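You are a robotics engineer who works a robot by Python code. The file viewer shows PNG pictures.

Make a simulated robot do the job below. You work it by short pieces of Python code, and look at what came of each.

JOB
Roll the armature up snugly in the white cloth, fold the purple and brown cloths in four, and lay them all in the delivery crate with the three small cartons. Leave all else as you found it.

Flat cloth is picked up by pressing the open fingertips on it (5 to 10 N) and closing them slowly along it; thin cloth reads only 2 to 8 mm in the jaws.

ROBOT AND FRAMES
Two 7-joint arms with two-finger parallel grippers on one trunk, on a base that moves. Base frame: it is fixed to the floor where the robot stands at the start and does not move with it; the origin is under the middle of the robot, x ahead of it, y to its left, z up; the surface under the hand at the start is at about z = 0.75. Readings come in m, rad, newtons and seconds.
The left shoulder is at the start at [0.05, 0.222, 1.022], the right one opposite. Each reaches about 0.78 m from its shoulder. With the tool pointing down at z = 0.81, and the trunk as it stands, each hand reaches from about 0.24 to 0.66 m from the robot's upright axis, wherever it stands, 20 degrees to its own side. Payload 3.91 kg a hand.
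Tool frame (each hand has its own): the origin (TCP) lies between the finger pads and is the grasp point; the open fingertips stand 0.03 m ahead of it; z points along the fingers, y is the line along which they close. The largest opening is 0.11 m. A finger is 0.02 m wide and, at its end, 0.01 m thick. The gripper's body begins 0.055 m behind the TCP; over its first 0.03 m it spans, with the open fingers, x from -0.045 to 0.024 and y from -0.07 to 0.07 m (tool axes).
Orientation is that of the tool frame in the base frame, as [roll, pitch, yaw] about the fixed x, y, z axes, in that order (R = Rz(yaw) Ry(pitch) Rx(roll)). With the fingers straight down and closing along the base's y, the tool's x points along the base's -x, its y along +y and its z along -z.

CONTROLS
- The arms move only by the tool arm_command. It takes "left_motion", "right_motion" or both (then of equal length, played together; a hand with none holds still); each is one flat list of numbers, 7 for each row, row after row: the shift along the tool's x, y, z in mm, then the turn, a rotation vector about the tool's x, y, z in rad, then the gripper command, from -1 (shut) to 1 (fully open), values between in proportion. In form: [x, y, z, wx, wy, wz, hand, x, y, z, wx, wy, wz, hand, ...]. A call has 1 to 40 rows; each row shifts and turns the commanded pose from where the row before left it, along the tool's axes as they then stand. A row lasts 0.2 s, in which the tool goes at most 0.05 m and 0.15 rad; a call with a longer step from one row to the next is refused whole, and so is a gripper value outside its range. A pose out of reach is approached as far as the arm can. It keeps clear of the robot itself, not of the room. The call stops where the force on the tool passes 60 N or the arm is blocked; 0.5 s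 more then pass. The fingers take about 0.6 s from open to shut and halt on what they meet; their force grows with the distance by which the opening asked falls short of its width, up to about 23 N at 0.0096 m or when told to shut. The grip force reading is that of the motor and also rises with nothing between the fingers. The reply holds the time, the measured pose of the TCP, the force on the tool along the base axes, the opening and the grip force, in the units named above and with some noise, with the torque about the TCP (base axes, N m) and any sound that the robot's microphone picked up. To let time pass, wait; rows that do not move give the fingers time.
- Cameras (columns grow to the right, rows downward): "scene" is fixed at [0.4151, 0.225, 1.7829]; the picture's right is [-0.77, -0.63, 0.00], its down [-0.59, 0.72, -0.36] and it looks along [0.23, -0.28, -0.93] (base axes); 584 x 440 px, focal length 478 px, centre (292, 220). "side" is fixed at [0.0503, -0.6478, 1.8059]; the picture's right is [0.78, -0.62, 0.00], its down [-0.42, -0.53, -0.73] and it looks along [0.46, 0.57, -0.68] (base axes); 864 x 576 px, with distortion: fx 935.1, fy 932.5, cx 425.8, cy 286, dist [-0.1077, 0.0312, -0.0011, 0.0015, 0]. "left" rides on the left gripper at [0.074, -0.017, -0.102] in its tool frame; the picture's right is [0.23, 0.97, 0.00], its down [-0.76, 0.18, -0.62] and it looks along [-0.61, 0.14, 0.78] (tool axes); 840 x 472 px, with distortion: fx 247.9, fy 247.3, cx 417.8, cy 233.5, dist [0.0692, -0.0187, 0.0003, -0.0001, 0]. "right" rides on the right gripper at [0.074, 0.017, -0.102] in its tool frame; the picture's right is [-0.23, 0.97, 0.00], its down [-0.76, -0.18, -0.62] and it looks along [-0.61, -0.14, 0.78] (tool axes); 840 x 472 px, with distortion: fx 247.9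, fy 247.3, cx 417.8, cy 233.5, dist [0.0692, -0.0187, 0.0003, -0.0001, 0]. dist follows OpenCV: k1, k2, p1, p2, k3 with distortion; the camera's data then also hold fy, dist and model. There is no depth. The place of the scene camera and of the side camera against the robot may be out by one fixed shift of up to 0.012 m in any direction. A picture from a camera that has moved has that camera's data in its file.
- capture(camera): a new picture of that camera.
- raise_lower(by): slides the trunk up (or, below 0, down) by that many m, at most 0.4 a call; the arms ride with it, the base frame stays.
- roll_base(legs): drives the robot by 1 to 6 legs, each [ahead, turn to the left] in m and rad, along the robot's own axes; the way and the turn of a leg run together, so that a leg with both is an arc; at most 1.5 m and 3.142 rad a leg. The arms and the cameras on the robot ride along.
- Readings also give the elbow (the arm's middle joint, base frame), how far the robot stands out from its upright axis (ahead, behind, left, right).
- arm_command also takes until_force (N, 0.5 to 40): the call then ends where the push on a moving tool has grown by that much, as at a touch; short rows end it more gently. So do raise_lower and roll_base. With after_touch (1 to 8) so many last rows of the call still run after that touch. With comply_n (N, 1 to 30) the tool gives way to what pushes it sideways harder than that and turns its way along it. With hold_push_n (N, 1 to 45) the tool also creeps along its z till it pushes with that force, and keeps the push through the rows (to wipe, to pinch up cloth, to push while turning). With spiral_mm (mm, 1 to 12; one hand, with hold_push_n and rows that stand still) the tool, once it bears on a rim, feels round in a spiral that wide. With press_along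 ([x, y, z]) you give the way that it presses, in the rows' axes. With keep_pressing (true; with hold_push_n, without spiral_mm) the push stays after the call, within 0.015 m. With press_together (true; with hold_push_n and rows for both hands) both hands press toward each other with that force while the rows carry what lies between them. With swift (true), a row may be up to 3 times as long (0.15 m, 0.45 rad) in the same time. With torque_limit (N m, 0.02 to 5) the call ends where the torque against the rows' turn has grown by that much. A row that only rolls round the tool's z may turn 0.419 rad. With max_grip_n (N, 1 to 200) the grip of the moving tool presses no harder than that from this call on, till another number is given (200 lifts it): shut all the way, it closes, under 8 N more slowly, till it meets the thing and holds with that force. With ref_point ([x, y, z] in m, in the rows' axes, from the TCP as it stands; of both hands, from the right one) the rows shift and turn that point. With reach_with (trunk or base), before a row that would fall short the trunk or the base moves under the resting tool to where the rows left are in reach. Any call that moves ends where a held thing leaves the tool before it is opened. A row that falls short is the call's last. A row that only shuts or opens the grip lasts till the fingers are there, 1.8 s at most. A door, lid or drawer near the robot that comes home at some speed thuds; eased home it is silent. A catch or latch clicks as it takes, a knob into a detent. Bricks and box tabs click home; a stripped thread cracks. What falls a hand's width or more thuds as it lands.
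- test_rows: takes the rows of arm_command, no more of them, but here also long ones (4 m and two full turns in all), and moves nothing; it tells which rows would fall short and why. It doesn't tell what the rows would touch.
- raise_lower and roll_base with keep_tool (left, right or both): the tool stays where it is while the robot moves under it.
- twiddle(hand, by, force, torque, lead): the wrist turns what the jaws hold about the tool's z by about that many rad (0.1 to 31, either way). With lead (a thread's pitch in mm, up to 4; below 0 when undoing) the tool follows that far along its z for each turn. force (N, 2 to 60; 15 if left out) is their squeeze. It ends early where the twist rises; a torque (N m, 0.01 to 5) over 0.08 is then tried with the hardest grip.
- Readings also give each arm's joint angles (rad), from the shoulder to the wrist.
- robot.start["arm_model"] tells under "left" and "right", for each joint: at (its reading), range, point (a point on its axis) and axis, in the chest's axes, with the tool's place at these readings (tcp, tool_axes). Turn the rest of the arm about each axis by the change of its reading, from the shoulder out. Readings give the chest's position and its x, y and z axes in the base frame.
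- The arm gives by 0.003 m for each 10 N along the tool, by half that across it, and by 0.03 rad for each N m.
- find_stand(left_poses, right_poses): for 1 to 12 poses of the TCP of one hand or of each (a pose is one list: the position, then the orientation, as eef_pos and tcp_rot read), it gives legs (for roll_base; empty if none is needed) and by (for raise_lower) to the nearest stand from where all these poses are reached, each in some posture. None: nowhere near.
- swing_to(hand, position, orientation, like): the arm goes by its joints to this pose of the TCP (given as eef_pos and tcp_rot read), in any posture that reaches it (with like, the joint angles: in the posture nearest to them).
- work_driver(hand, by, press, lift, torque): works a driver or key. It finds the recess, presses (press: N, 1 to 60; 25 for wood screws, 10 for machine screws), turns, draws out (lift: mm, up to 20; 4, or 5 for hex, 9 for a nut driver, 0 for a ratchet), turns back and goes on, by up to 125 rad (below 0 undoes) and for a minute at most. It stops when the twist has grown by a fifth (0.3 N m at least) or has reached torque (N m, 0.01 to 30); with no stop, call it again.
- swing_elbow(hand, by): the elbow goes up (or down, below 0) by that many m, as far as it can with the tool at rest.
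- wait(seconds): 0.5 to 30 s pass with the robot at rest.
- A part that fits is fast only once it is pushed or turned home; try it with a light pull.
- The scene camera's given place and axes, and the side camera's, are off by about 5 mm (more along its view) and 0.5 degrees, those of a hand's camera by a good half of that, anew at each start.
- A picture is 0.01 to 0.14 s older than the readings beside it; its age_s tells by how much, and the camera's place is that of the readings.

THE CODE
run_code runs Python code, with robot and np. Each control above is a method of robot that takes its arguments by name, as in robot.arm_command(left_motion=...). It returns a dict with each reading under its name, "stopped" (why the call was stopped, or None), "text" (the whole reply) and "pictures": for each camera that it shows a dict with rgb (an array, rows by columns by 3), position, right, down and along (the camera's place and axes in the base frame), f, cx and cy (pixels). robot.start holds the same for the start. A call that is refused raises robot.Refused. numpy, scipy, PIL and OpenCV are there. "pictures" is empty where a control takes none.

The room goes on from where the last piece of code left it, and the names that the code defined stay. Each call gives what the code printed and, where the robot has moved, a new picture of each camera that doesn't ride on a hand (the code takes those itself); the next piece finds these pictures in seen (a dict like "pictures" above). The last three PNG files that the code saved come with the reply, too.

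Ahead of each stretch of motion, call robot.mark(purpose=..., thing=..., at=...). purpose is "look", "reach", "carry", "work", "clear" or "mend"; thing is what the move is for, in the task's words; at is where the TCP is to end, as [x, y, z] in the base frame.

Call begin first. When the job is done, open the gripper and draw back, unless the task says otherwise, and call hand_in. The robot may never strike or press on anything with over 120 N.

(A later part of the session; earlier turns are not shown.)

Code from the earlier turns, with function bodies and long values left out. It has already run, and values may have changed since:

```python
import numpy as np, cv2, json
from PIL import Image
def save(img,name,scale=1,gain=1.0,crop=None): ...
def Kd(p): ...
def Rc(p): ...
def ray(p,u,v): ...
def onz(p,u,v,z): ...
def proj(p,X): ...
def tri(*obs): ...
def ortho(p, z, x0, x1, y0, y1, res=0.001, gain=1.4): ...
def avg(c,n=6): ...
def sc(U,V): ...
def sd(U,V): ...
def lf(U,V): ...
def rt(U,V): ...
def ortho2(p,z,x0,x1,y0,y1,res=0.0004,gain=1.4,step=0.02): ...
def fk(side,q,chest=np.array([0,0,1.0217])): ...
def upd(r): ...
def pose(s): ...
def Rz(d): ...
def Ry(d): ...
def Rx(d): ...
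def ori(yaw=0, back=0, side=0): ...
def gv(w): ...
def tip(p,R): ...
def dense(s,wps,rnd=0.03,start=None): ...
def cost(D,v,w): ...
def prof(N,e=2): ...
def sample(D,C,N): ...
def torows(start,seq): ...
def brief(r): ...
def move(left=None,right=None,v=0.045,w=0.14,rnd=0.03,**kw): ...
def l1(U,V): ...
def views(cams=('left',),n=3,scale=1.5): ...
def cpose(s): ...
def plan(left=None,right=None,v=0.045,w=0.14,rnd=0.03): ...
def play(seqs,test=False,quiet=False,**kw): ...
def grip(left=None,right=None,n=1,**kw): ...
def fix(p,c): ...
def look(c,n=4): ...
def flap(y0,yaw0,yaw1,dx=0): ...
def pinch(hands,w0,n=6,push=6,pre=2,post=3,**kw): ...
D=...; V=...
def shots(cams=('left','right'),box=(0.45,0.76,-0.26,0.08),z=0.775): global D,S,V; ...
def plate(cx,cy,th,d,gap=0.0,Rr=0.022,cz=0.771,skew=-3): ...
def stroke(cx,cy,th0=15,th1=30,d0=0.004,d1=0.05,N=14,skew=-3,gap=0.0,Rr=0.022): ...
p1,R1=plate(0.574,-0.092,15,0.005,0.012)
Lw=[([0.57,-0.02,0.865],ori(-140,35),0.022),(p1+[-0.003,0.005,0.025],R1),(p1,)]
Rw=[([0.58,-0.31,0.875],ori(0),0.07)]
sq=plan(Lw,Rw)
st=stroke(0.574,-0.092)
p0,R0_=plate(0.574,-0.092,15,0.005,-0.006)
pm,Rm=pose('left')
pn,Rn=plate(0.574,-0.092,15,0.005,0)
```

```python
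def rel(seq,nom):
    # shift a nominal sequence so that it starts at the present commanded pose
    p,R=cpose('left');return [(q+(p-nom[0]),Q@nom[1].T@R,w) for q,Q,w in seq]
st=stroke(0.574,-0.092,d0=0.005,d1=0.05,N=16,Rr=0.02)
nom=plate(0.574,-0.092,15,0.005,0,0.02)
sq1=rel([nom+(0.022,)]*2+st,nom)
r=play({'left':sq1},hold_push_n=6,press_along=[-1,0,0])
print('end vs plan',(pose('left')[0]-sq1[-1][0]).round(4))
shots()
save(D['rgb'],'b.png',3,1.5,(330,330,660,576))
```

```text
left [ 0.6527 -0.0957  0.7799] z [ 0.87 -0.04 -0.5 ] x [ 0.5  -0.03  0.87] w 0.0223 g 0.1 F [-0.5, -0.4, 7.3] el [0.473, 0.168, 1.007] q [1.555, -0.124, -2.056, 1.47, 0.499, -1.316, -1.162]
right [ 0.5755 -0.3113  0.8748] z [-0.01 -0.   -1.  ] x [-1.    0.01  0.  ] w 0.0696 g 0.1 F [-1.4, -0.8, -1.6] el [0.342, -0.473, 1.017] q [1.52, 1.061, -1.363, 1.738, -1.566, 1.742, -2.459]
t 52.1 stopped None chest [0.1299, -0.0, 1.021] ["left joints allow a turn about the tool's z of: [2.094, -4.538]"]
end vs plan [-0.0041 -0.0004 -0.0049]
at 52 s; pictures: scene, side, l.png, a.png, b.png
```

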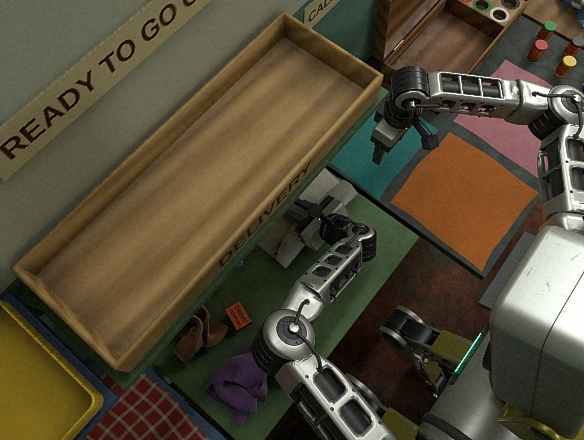

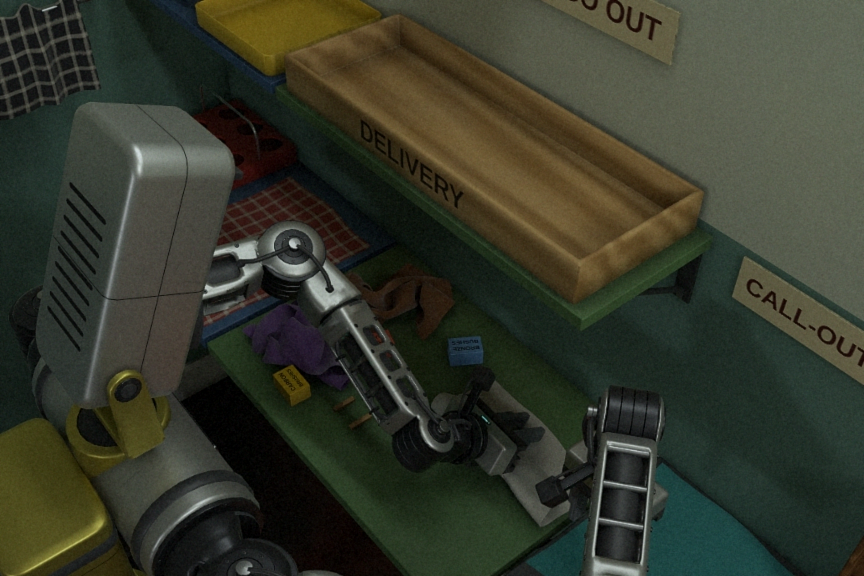

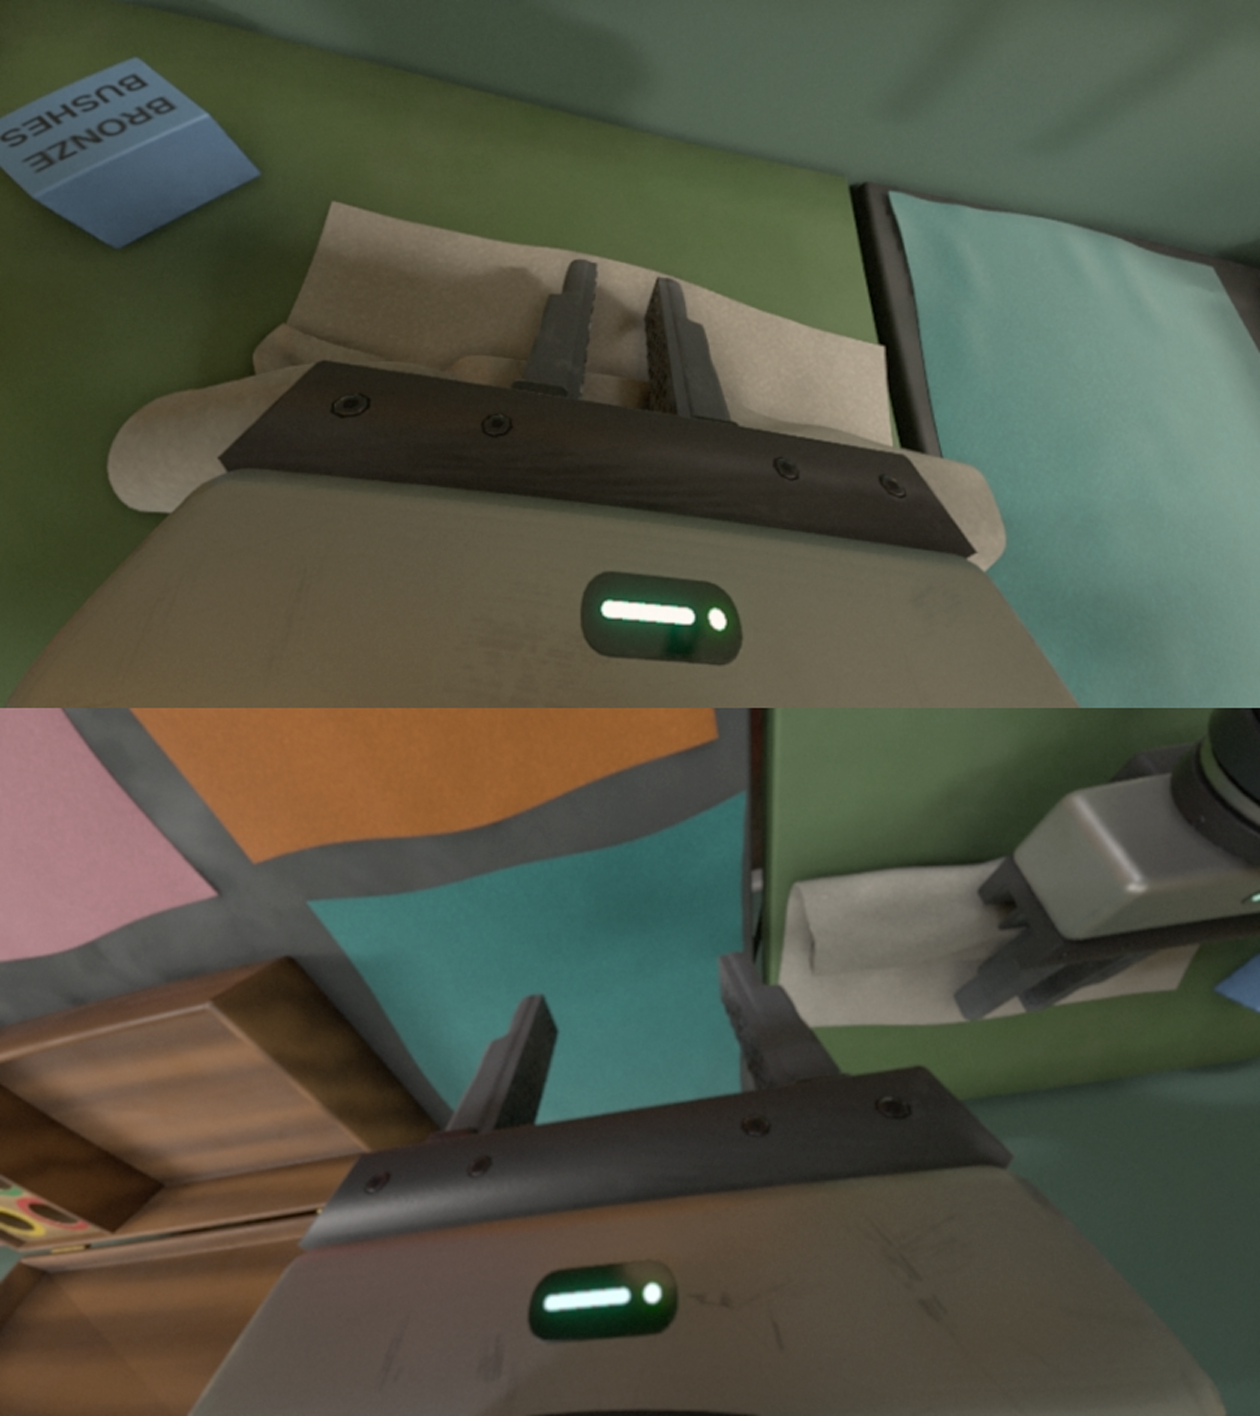

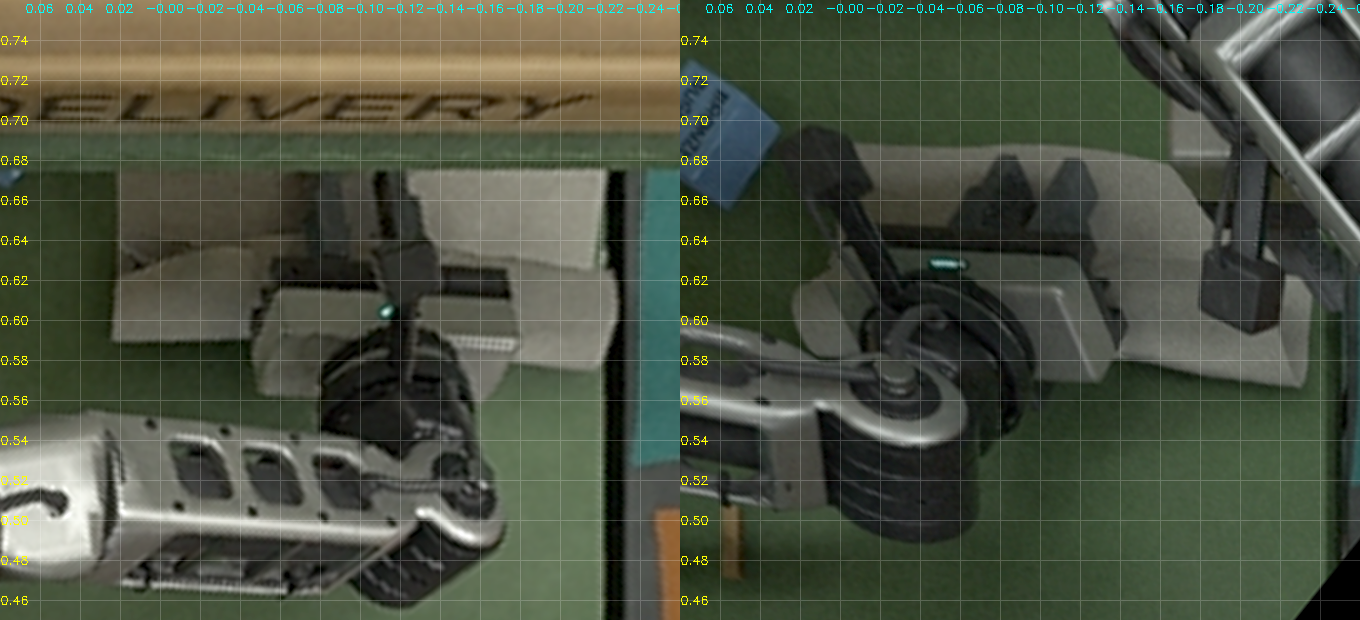

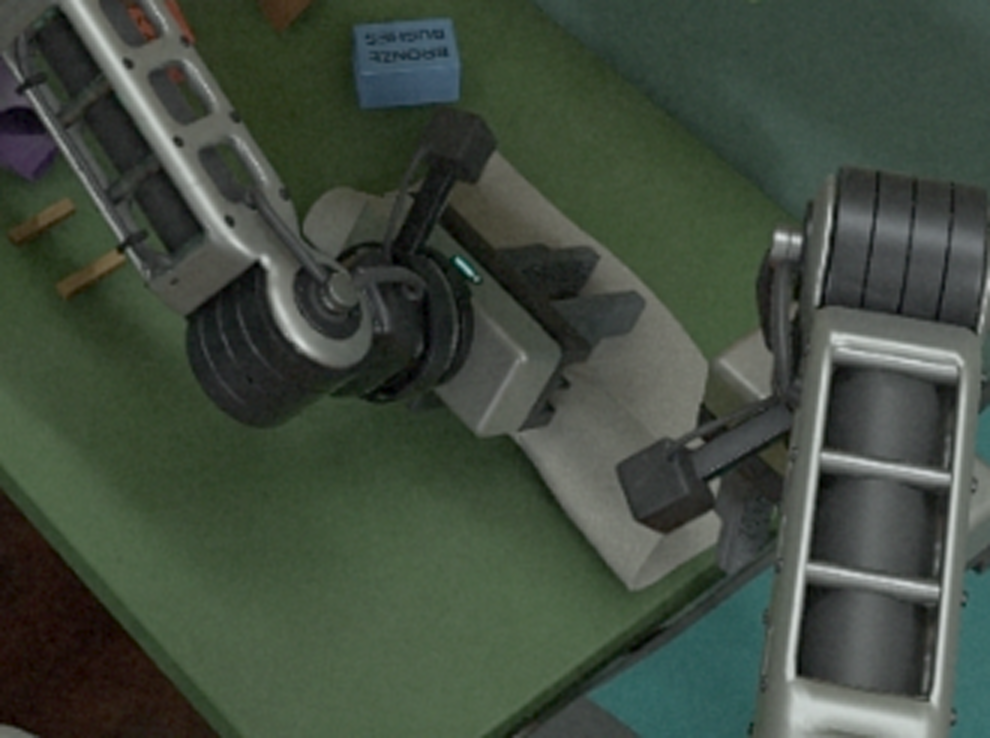

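```python
p,R=pose('left')
p1,R1=plate(0.613,-0.094,14,0.005,0.008,0.02)
robot.mark(purpose='work',thing='armature in the white cloth',at=list(p1))
r=move(left=[(p+0.012*R[:,0]-0.004*R[:,2],),(p1+[0.01,0,0.004],R1),(p1,)],v=0.025,rnd=0.01)
shots()
save(D['rgb'],'b.png',3,1.5,(330,330,660,576))
```

```text
left [ 0.5986 -0.0926  0.8103] z [ 0.97 -0.06 -0.25] x [ 0.24 -0.01  0.97] w 0.0223 g 0.0 F [0.9, 1.1, -1.6] el [0.471, 0.156, 1.012] q [1.576, -0.168, -2.136, 1.698, 0.271, -1.646, -0.962]
right [ 0.5759 -0.3113  0.8745] z [-0.01 -0.   -1.  ] x [-1.    0.01  0.  ] w 0.0696 g 0.2 F [-1.5, 0.4, -2.1] el [0.343, -0.473, 1.017] q [1.52, 1.061, -1.363, 1.737, -1.564, 1.742, -2.459]
t 53.5 stopped None chest [0.1304, -0.0, 1.0209] ["left joints allow a turn about the tool's z of: [2.269, -4.712]"]
at 54 s; pictures: scene, side, l.png, a.png, b.png
```

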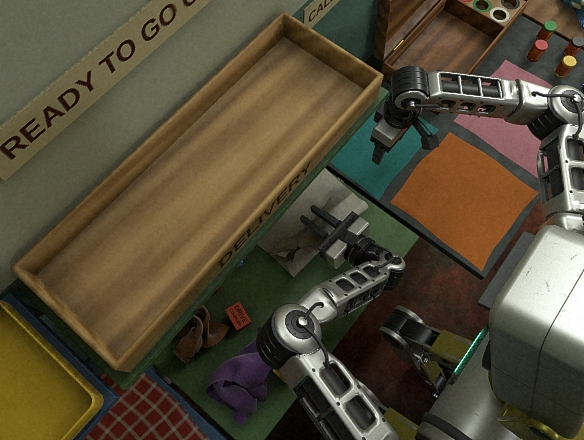

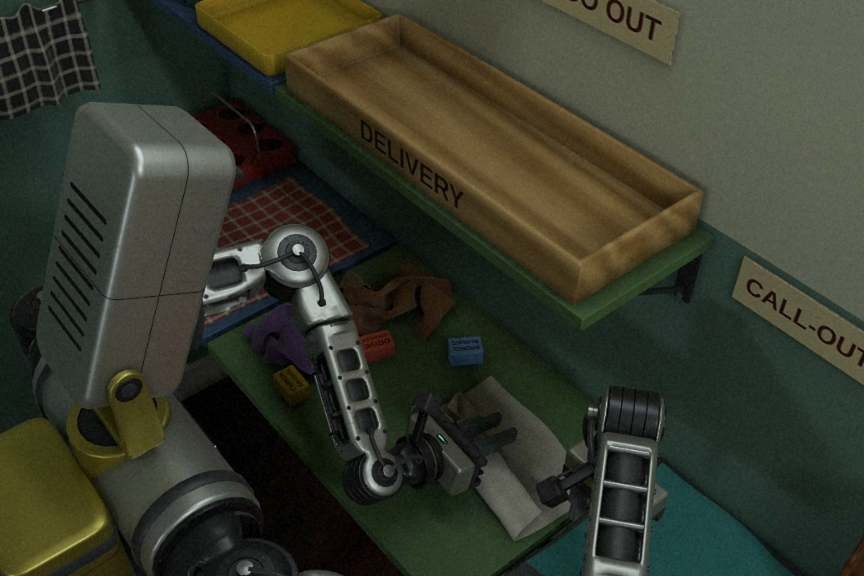

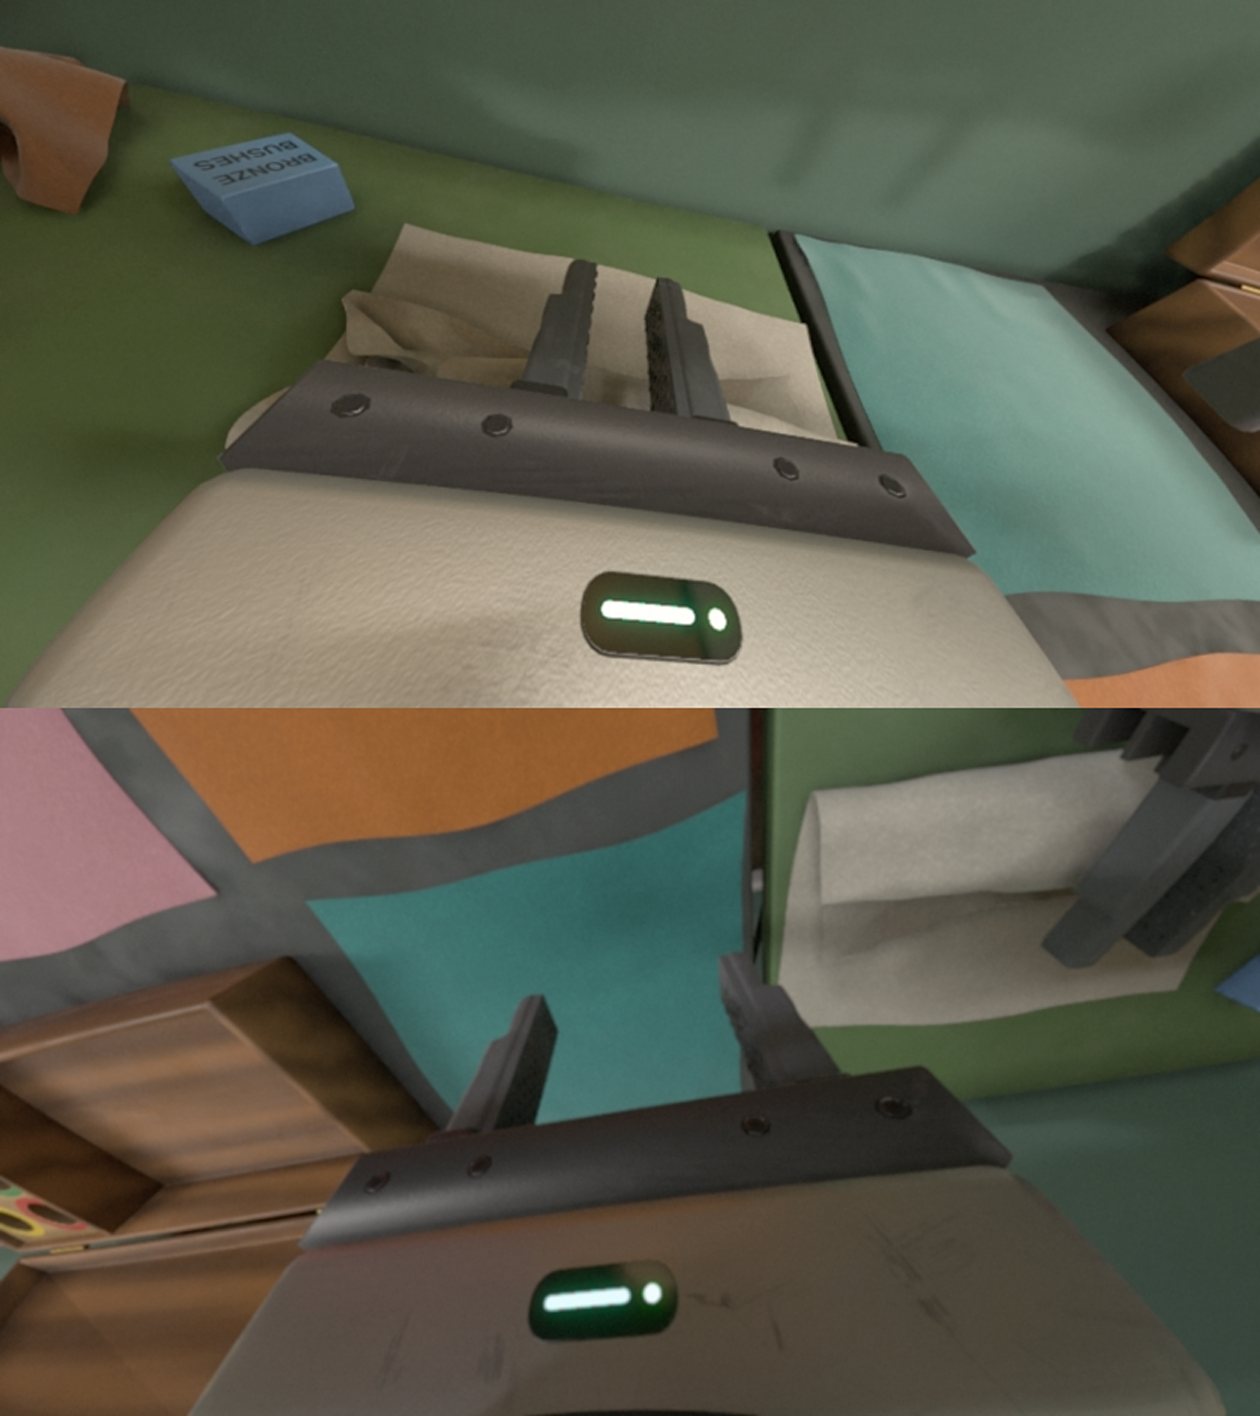

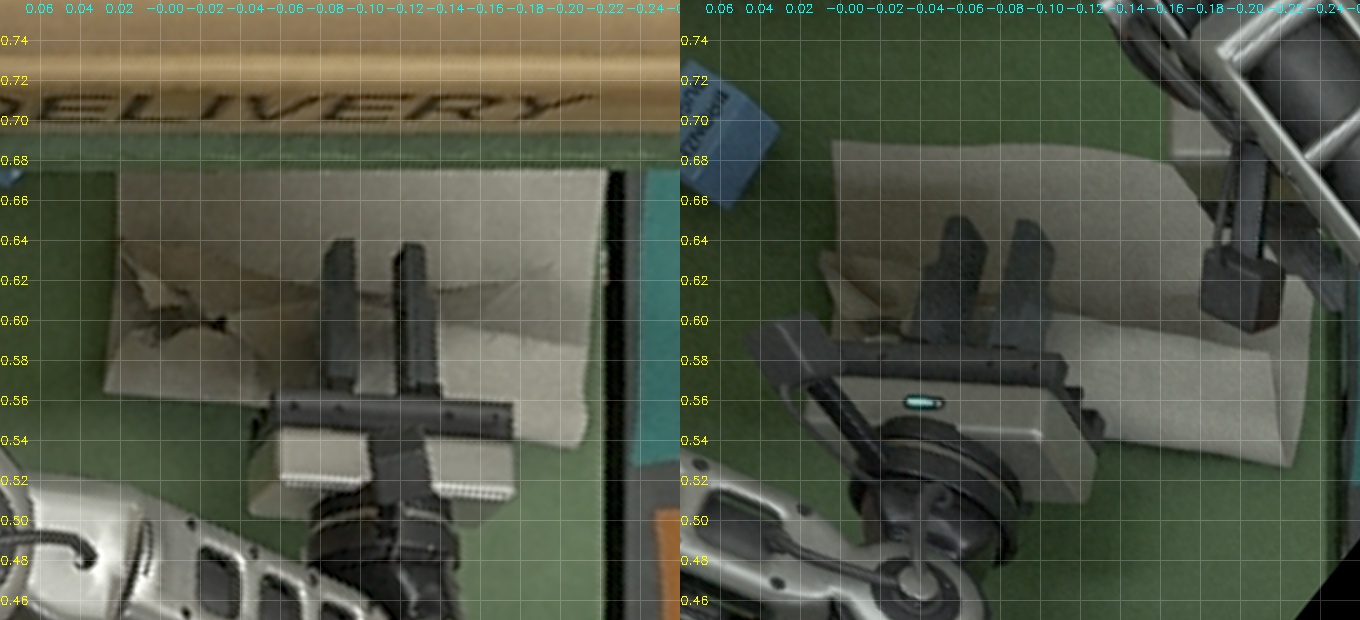

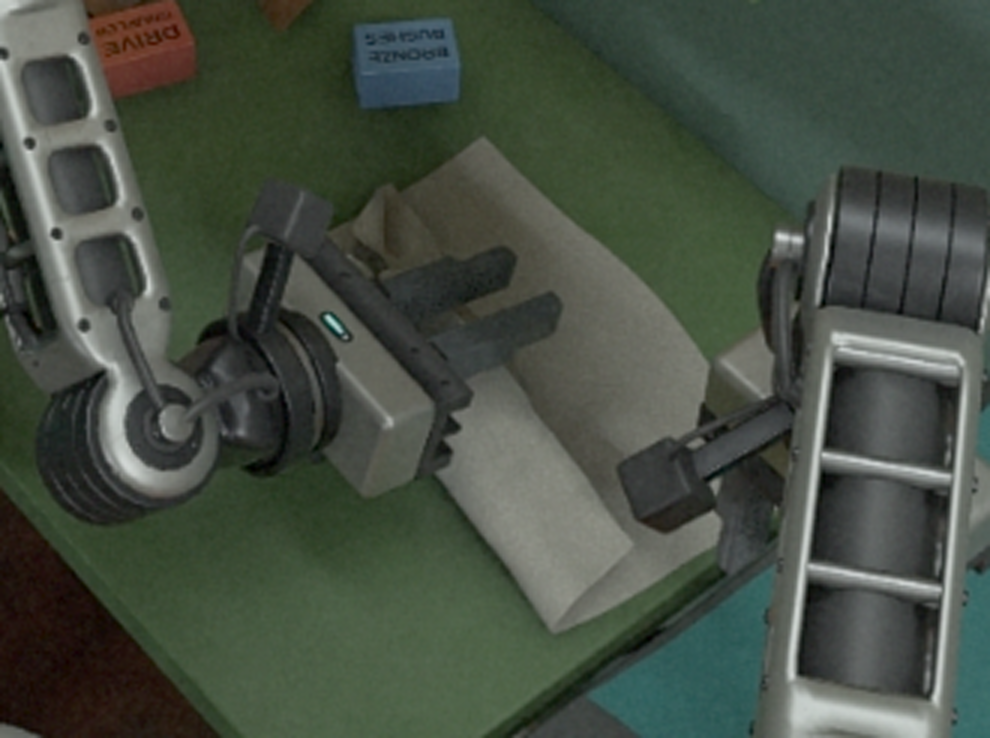

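```python
def cage(cx,cy,b,depth=0.006,off=0.0,cz=0.771,skew=-4):
    R=Rz(skew)@ori(-90,b)
    fwd=R[:,1]*np.sign(R[0,1])
    return tip(np.array([cx,cy,cz])+depth*R[:,2]+off*fwd,R),R
p,R=cpose('left')
Lw=[(p+[-0.005,0,0.035],),([0.54,0.06,0.89],ori(-90,25),0.05),([0.47,0.17,0.89],ori(-2),0.07)]
pc,Rc_=cage(0.58,-0.094,15)
Rw=[([0.575,-0.27,0.885],ori(-55),0.07),(pc-0.075*Rc_[:,2]+[0,-0.01,0],Rc_),(pc-0.045*Rc_[:,2],)]
sq=plan(Lw,Rw)
t=play(sq,test=True)
more=[cage(0.58,-0.094,b)+(0.05,) for b in (28,14,0,-14,-28,-34)]
t=play({'right':sq['right']+more},test=True)
```

```text
27 rows: every row is in reach
33 rows: right hand would fall short: row 28, 29, 30 (row 28: the arm would meet the other arm; short by 0.027 m and 0.122 rad; another posture of the arm reaches the last pose; with reach_with the robot looks for a place from which the rows are in reach)
at 54 s; pictures: scene, side
```

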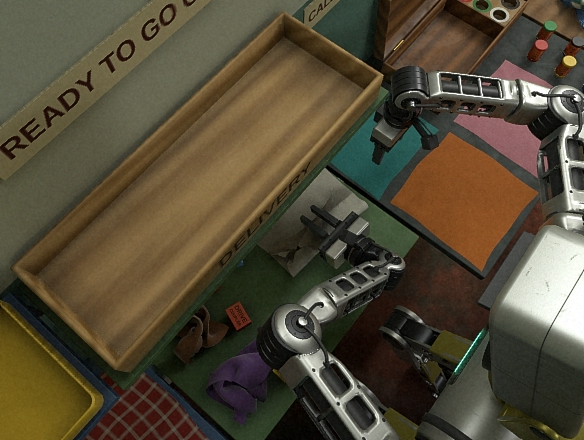

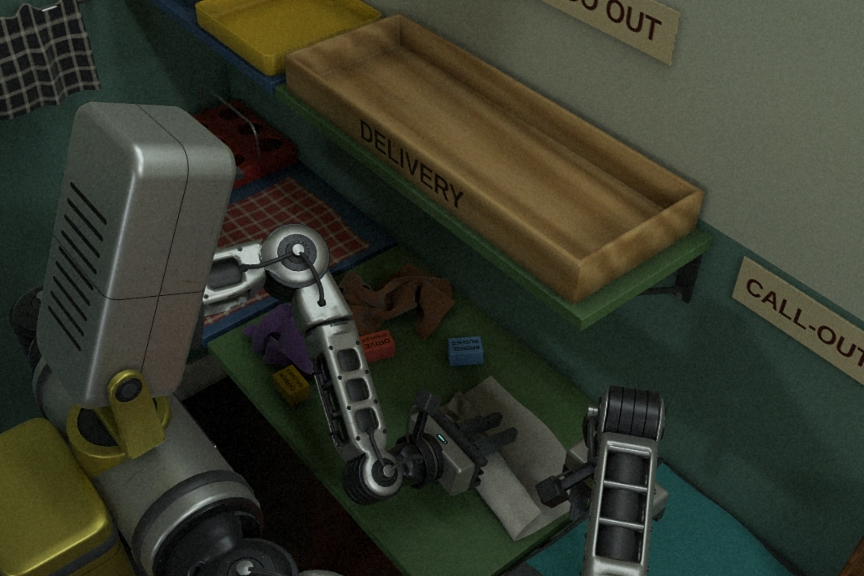

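```python
robot.mark(purpose='reach',thing='armature in the white cloth',at=list(Rw[-1][0]))
r=play(sq)
shots()
Image.fromarray(np.vstack([ortho2(V['right'],0.772,0.5,0.72,-0.26,0.06,0.0004),ortho2(V['left'],0.772,0.5,0.72,-0.26,0.06,0.0004)])).save('b.png')
```

```text
left [0.4713 0.1715 0.886 ] z [-0.  0. -1.] x [-1.    0.04  0.  ] w 0.0708 g 0.1 F [1.3, 1.1, -1.1] el [0.382, 0.442, 1.028] q [1.59, 0.894, -1.381, 2.201, 1.705, -1.73, 1.283]
right [ 0.5599 -0.0936  0.8362] z [ 0.25 -0.02 -0.97] x [ 0.07  1.   -0.  ] w 0.0696 g 0.0 F [-2.2, -1.5, -1.9] el [0.44, -0.368, 0.995] q [1.464, 0.576, -1.452, 1.969, -1.885, 1.635, -0.131]
t 59.6 stopped None chest [0.1304, -0.0, 1.0205] ["left joints allow a turn about the tool's z of: [4.189, -1.745]", "right joints allow a turn about the tool's z of: [3.316, -2.793]"]
at 60 s; pictures: scene, side, l.png, a.png, b.png
```

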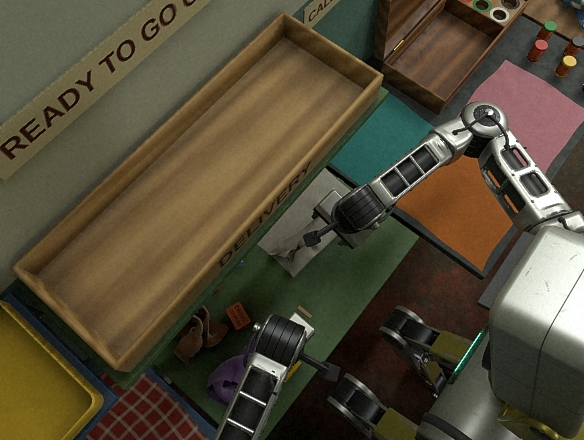

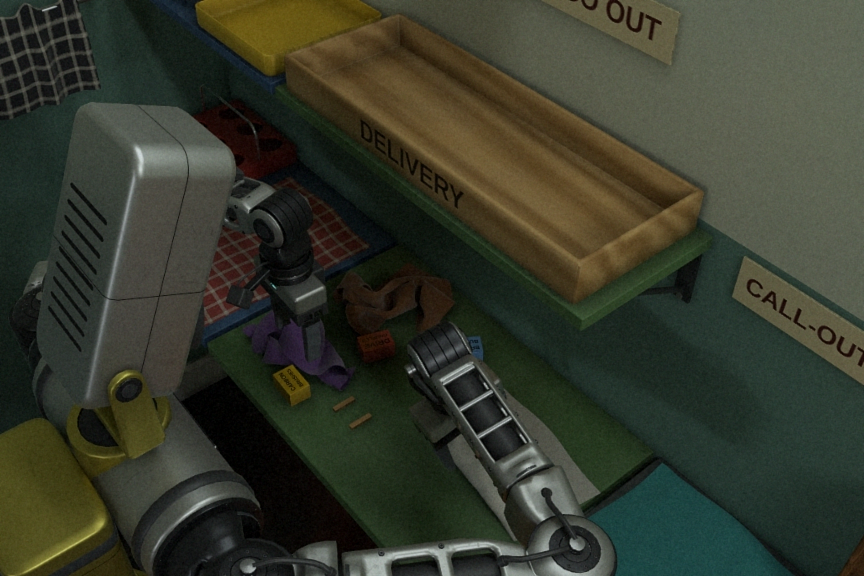

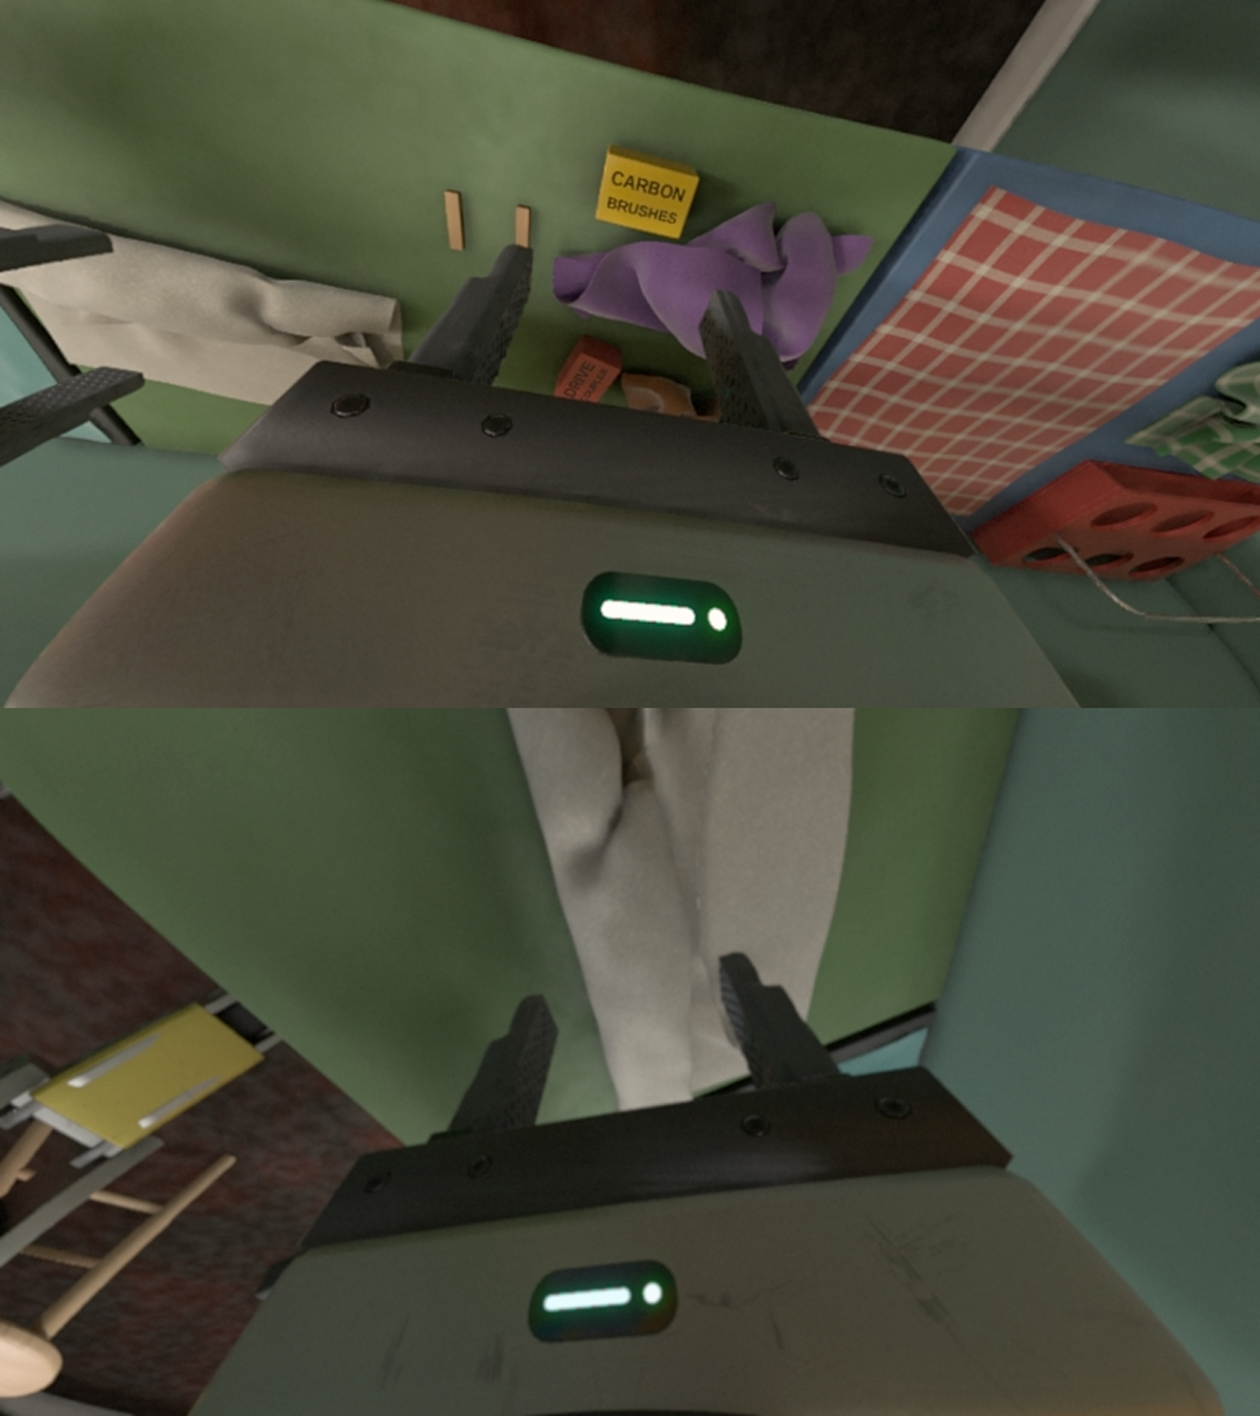

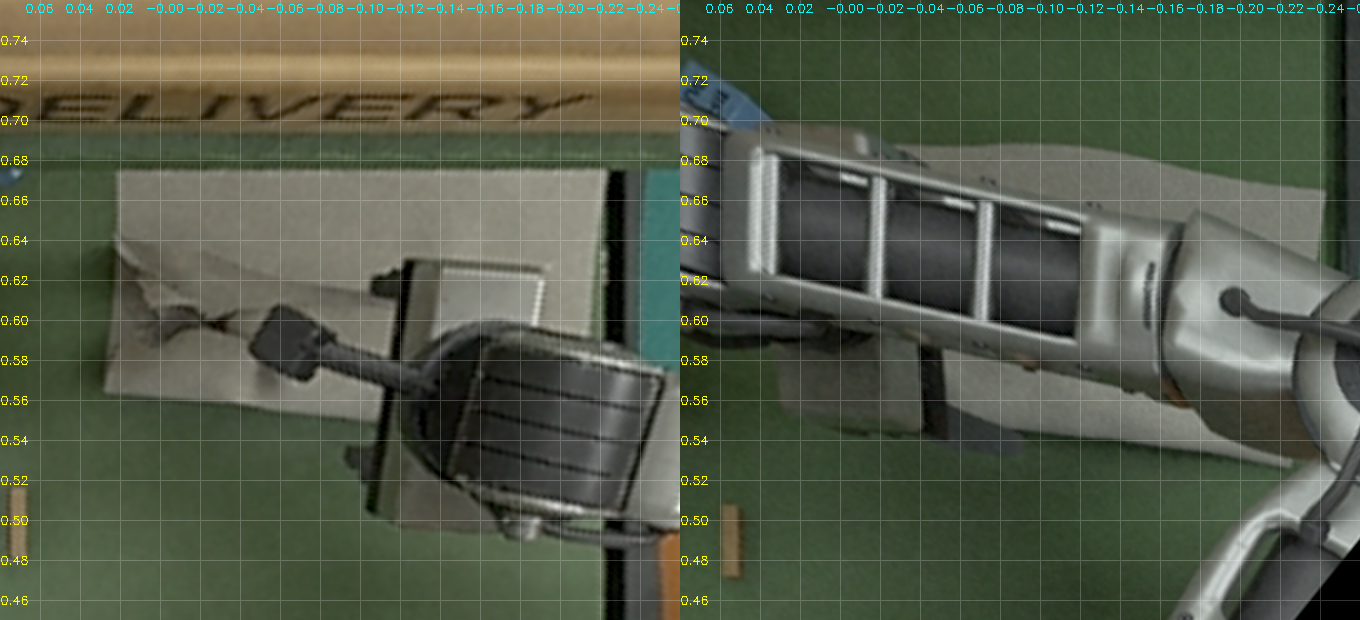

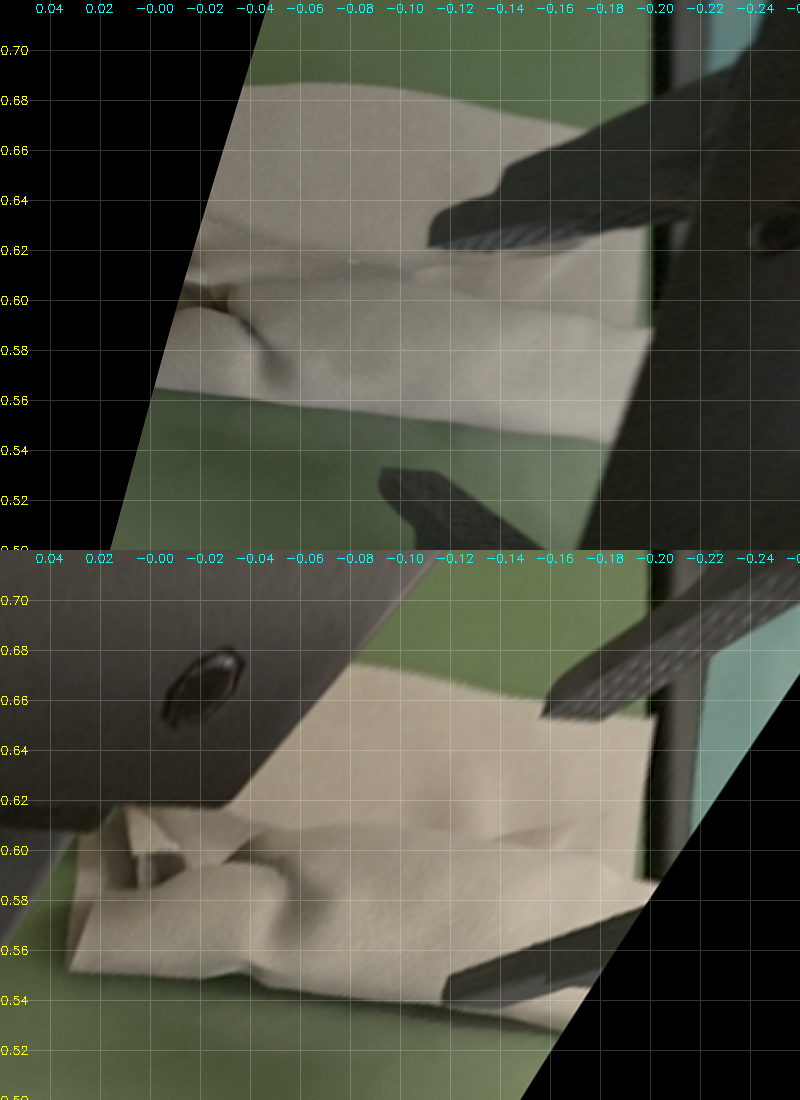

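```python
cx,cy=0.582,-0.094
pc,Rc_=cage(cx,cy,27,off=0.001)
p15,R15=cage(cx,cy,17,depth=-0.022)
robot.mark(purpose='reach',thing='armature in the white cloth',at=list(pc))
r=move(right=[(p15,R15,0.054),(pc,Rc_,0.051)],v=0.012,w=0.08,rnd=0.008)
r=grip(right=0.035)
V=views(['left','right'])
save(np.vstack([V['left']['rgb'],V['right']['rgb']]),'l.png',1.5,1.2)
```

```text
left [0.4712 0.1714 0.8861] z [-0.  0. -1.] x [-1.    0.04  0.  ] w 0.0708 g 0.1 F [1.4, 0.9, -1.5] el [0.382, 0.442, 1.028] q [1.59, 0.892, -1.381, 2.201, 1.705, -1.73, 1.281]
right [ 0.5691 -0.0944  0.7927] z [ 0.45 -0.04 -0.89] x [ 0.08  1.   -0.  ] w 0.0505 g 0.1 F [-2.2, -2.0, 4.1] el [0.434, -0.371, 0.972] q [1.382, 0.59, -1.571, 2.053, -2.222, 1.541, -0.017]
t 61.2 stopped None chest [0.1303, -0.0, 1.0206] ["right joints allow a turn about the tool's z of: [3.665, -3.491]"]
left [0.4713 0.1715 0.886 ] z [-0.  0. -1.] x [-1.    0.04  0.  ] w 0.0708 g 0.0 F [1.4, 0.9, -1.5] el [0.382, 0.442, 1.028] q [1.59, 0.892, -1.381, 2.201, 1.705, -1.73, 1.281]
right [ 0.569  -0.0943  0.7917] z [ 0.44 -0.04 -0.89] x [ 0.08  1.   -0.  ] w 0.0394 g 9.8 F [-2.6, -0.7, 2.1] el [0.434, -0.371, 0.972] q [1.381, 0.59, -1.573, 2.051, -2.222, 1.541, -0.016]
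t 61.8 stopped None chest [0.1304, -0.0, 1.0205] ["right joints allow a turn about the tool's z of: [3.665, -3.491]"]
at 62 s; pictures: scene, side, l.png
```

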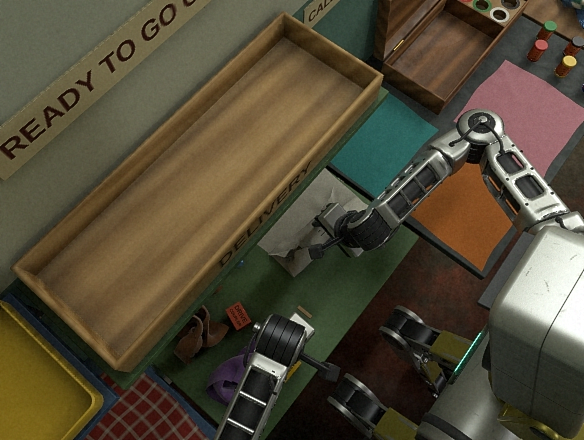

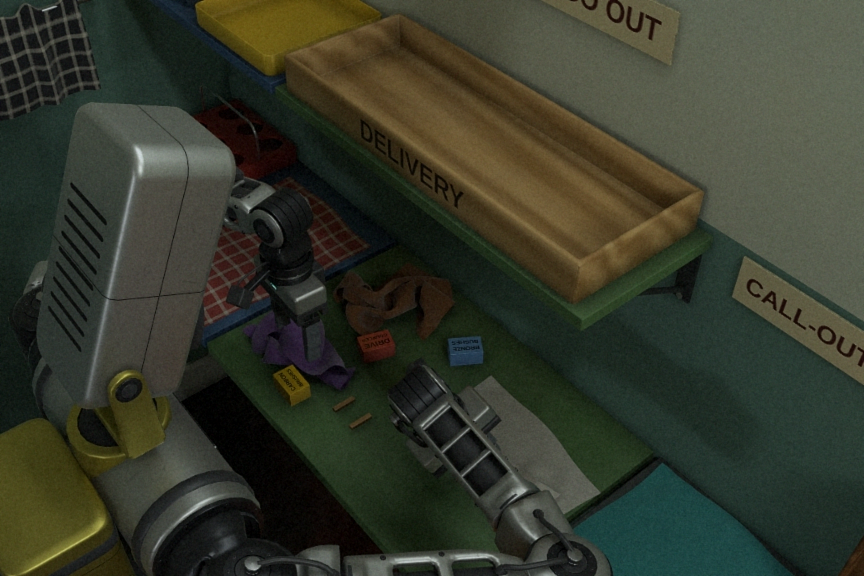

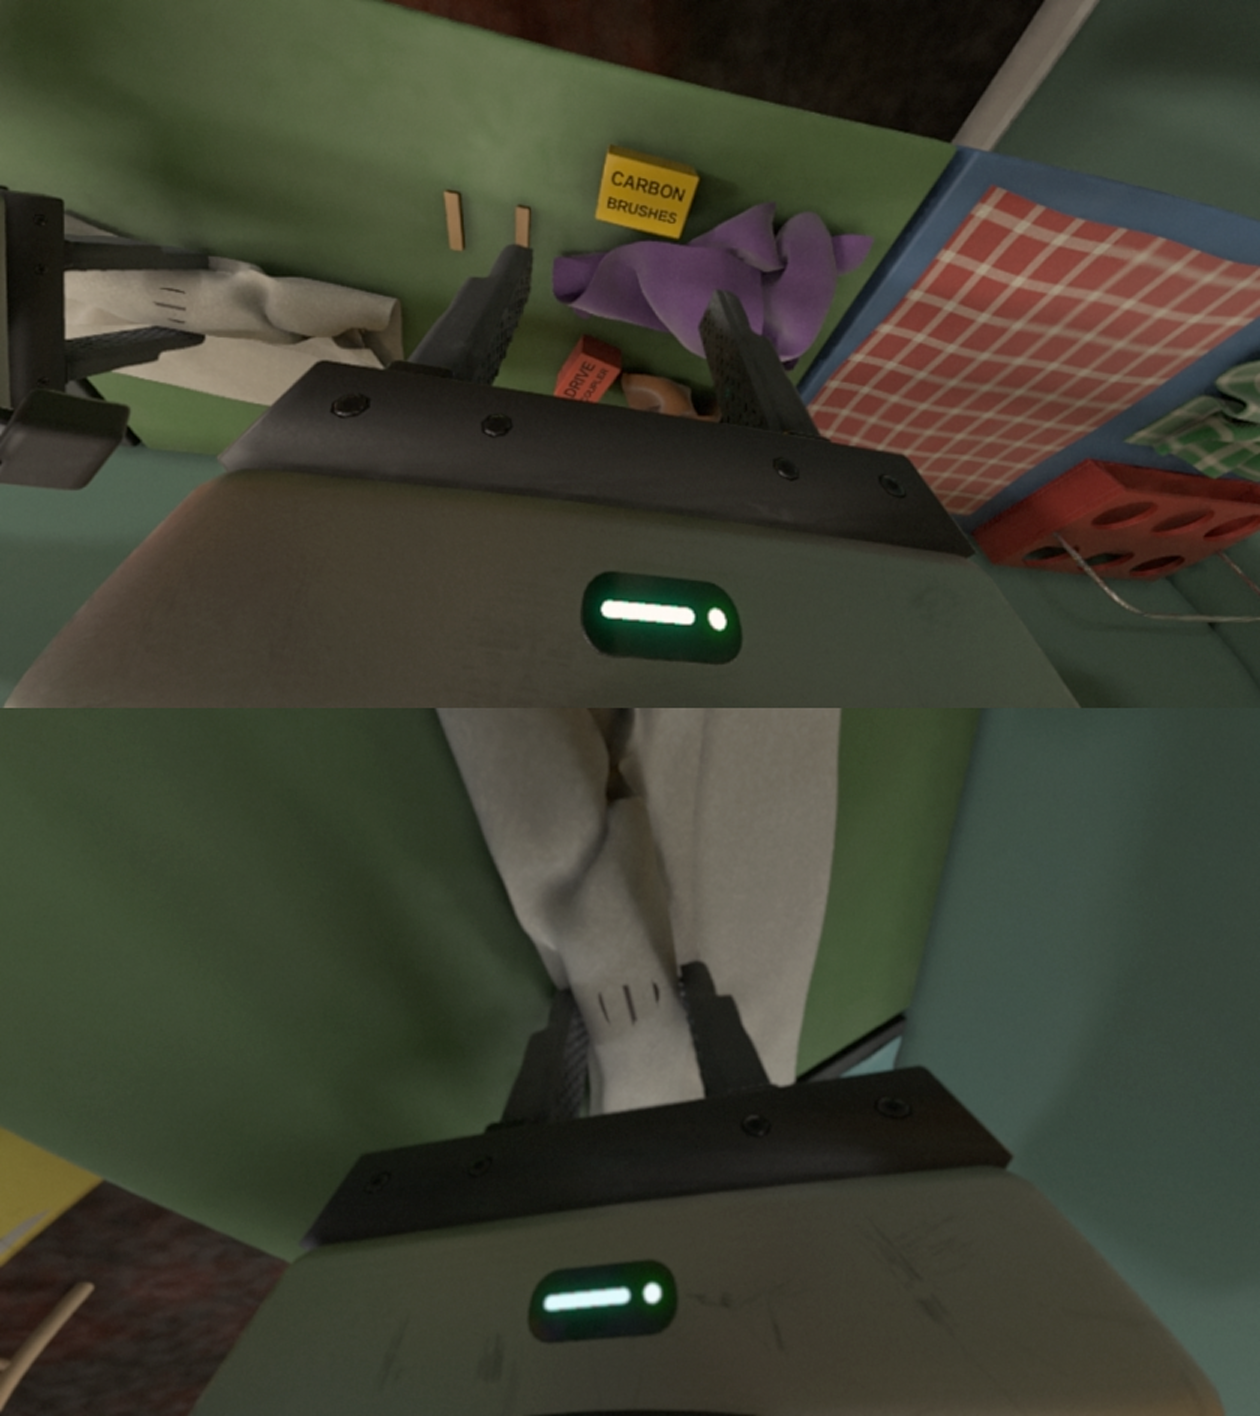

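```python
def turn_fwd(cx,cy,dx=0,b0=27,b1=-30,N=9,w=0.035,lift=0.003):
    out=[];u=prof(N)[0]
    for f in u:
        out.append(cage(cx+dx*f,cy,b0+(b1-b0)*f,cz=0.7712+lift*np.sin(np.pi*min(f*1.05,1))**0.5 if f<0.95 else 0.7715)+(w,))
    return out
def turn_back(cx,cy,b0=-30,b1=27,N=9,w=0.051):
    out=[cage(cx,cy,b0,off=0.001,cz=0.7715)+(w,)]*2
    for f in prof(N)[0]:
        out.append(cage(cx,cy,b0+(b1-b0)*f,off=0.001+0.001*f,cz=0.7718)+(w,))
    return out
robot.mark(purpose='work',thing='armature in the white cloth',at=list(cage(cx-0.006,cy,-30)[0]))
r=play({'right':turn_fwd(cx,cy,-0.006)});cx-=0.006
Va=views(['left','right'])
r=play({'right':turn_back(cx,cy)})
V=views(['left','right'])
save(np.vstack([np.hstack([Va['left']['rgb'][100:340,0:330],V['left']['rgb'][100:340,0:330]]),np.hstack([Va['right']['rgb'][0:300,260:590],V['right']['rgb'][0:300,260:590]])]),'l.png',2.2,1.2)
S=look('scene');D=look('side')
Image.fromarray(np.hstack([ortho2(S,0.76,0.45,0.76,-0.26,0.08,0.0005),ortho2(D,0.752,0.45,0.76,-0.26,0.08,0.0005)])).save('a.png')
```

```text
left [0.4715 0.1714 0.886 ] z [-0.  0. -1.] x [-1.    0.04  0.  ] w 0.0708 g 0.0 F [-0.5, 2.1, 0.2] el [0.383, 0.441, 1.028] q [1.592, 0.892, -1.381, 2.199, 1.707, -1.731, 1.281]
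right [ 0.5857 -0.0958  0.7925] z [-0.5   0.04 -0.87] x [ 0.08  1.   -0.  ] w 0.0397 g 10.1 F [0.0, -0.8, 0.3] el [0.466, -0.296, 0.976] q [1.417, 0.316, -1.517, 1.119, -1.295, 1.841, -0.646]
t 64.1 stopped None chest [0.1304, 0.0, 1.0197] ["right joints allow a turn about the tool's z of: [4.014, -2.269]"]
left [0.4715 0.1714 0.8861] z [-0.  0. -1.] x [-1.    0.04  0.  ] w 0.0708 g 0.2 F [0.1, 1.6, -0.9] el [0.382, 0.442, 1.029] q [1.587, 0.892, -1.382, 2.201, 1.702, -1.728, 1.281]
right [ 0.5641 -0.0941  0.7937] z [ 0.45 -0.04 -0.89] x [ 0.08  1.   -0.  ] w 0.0505 g 0.4 F [0.7, -1.5, -1.5] el [0.439, -0.37, 1.004] q [1.511, 0.585, -1.716, 2.072, -2.171, 1.459, 0.068]
t 66.5 stopped None chest [0.1304, 0.0001, 1.0218] ["right joints allow a turn about the tool's z of: [3.665, -3.491]"]
at 67 s; pictures: scene, side, l.png, a.png
```

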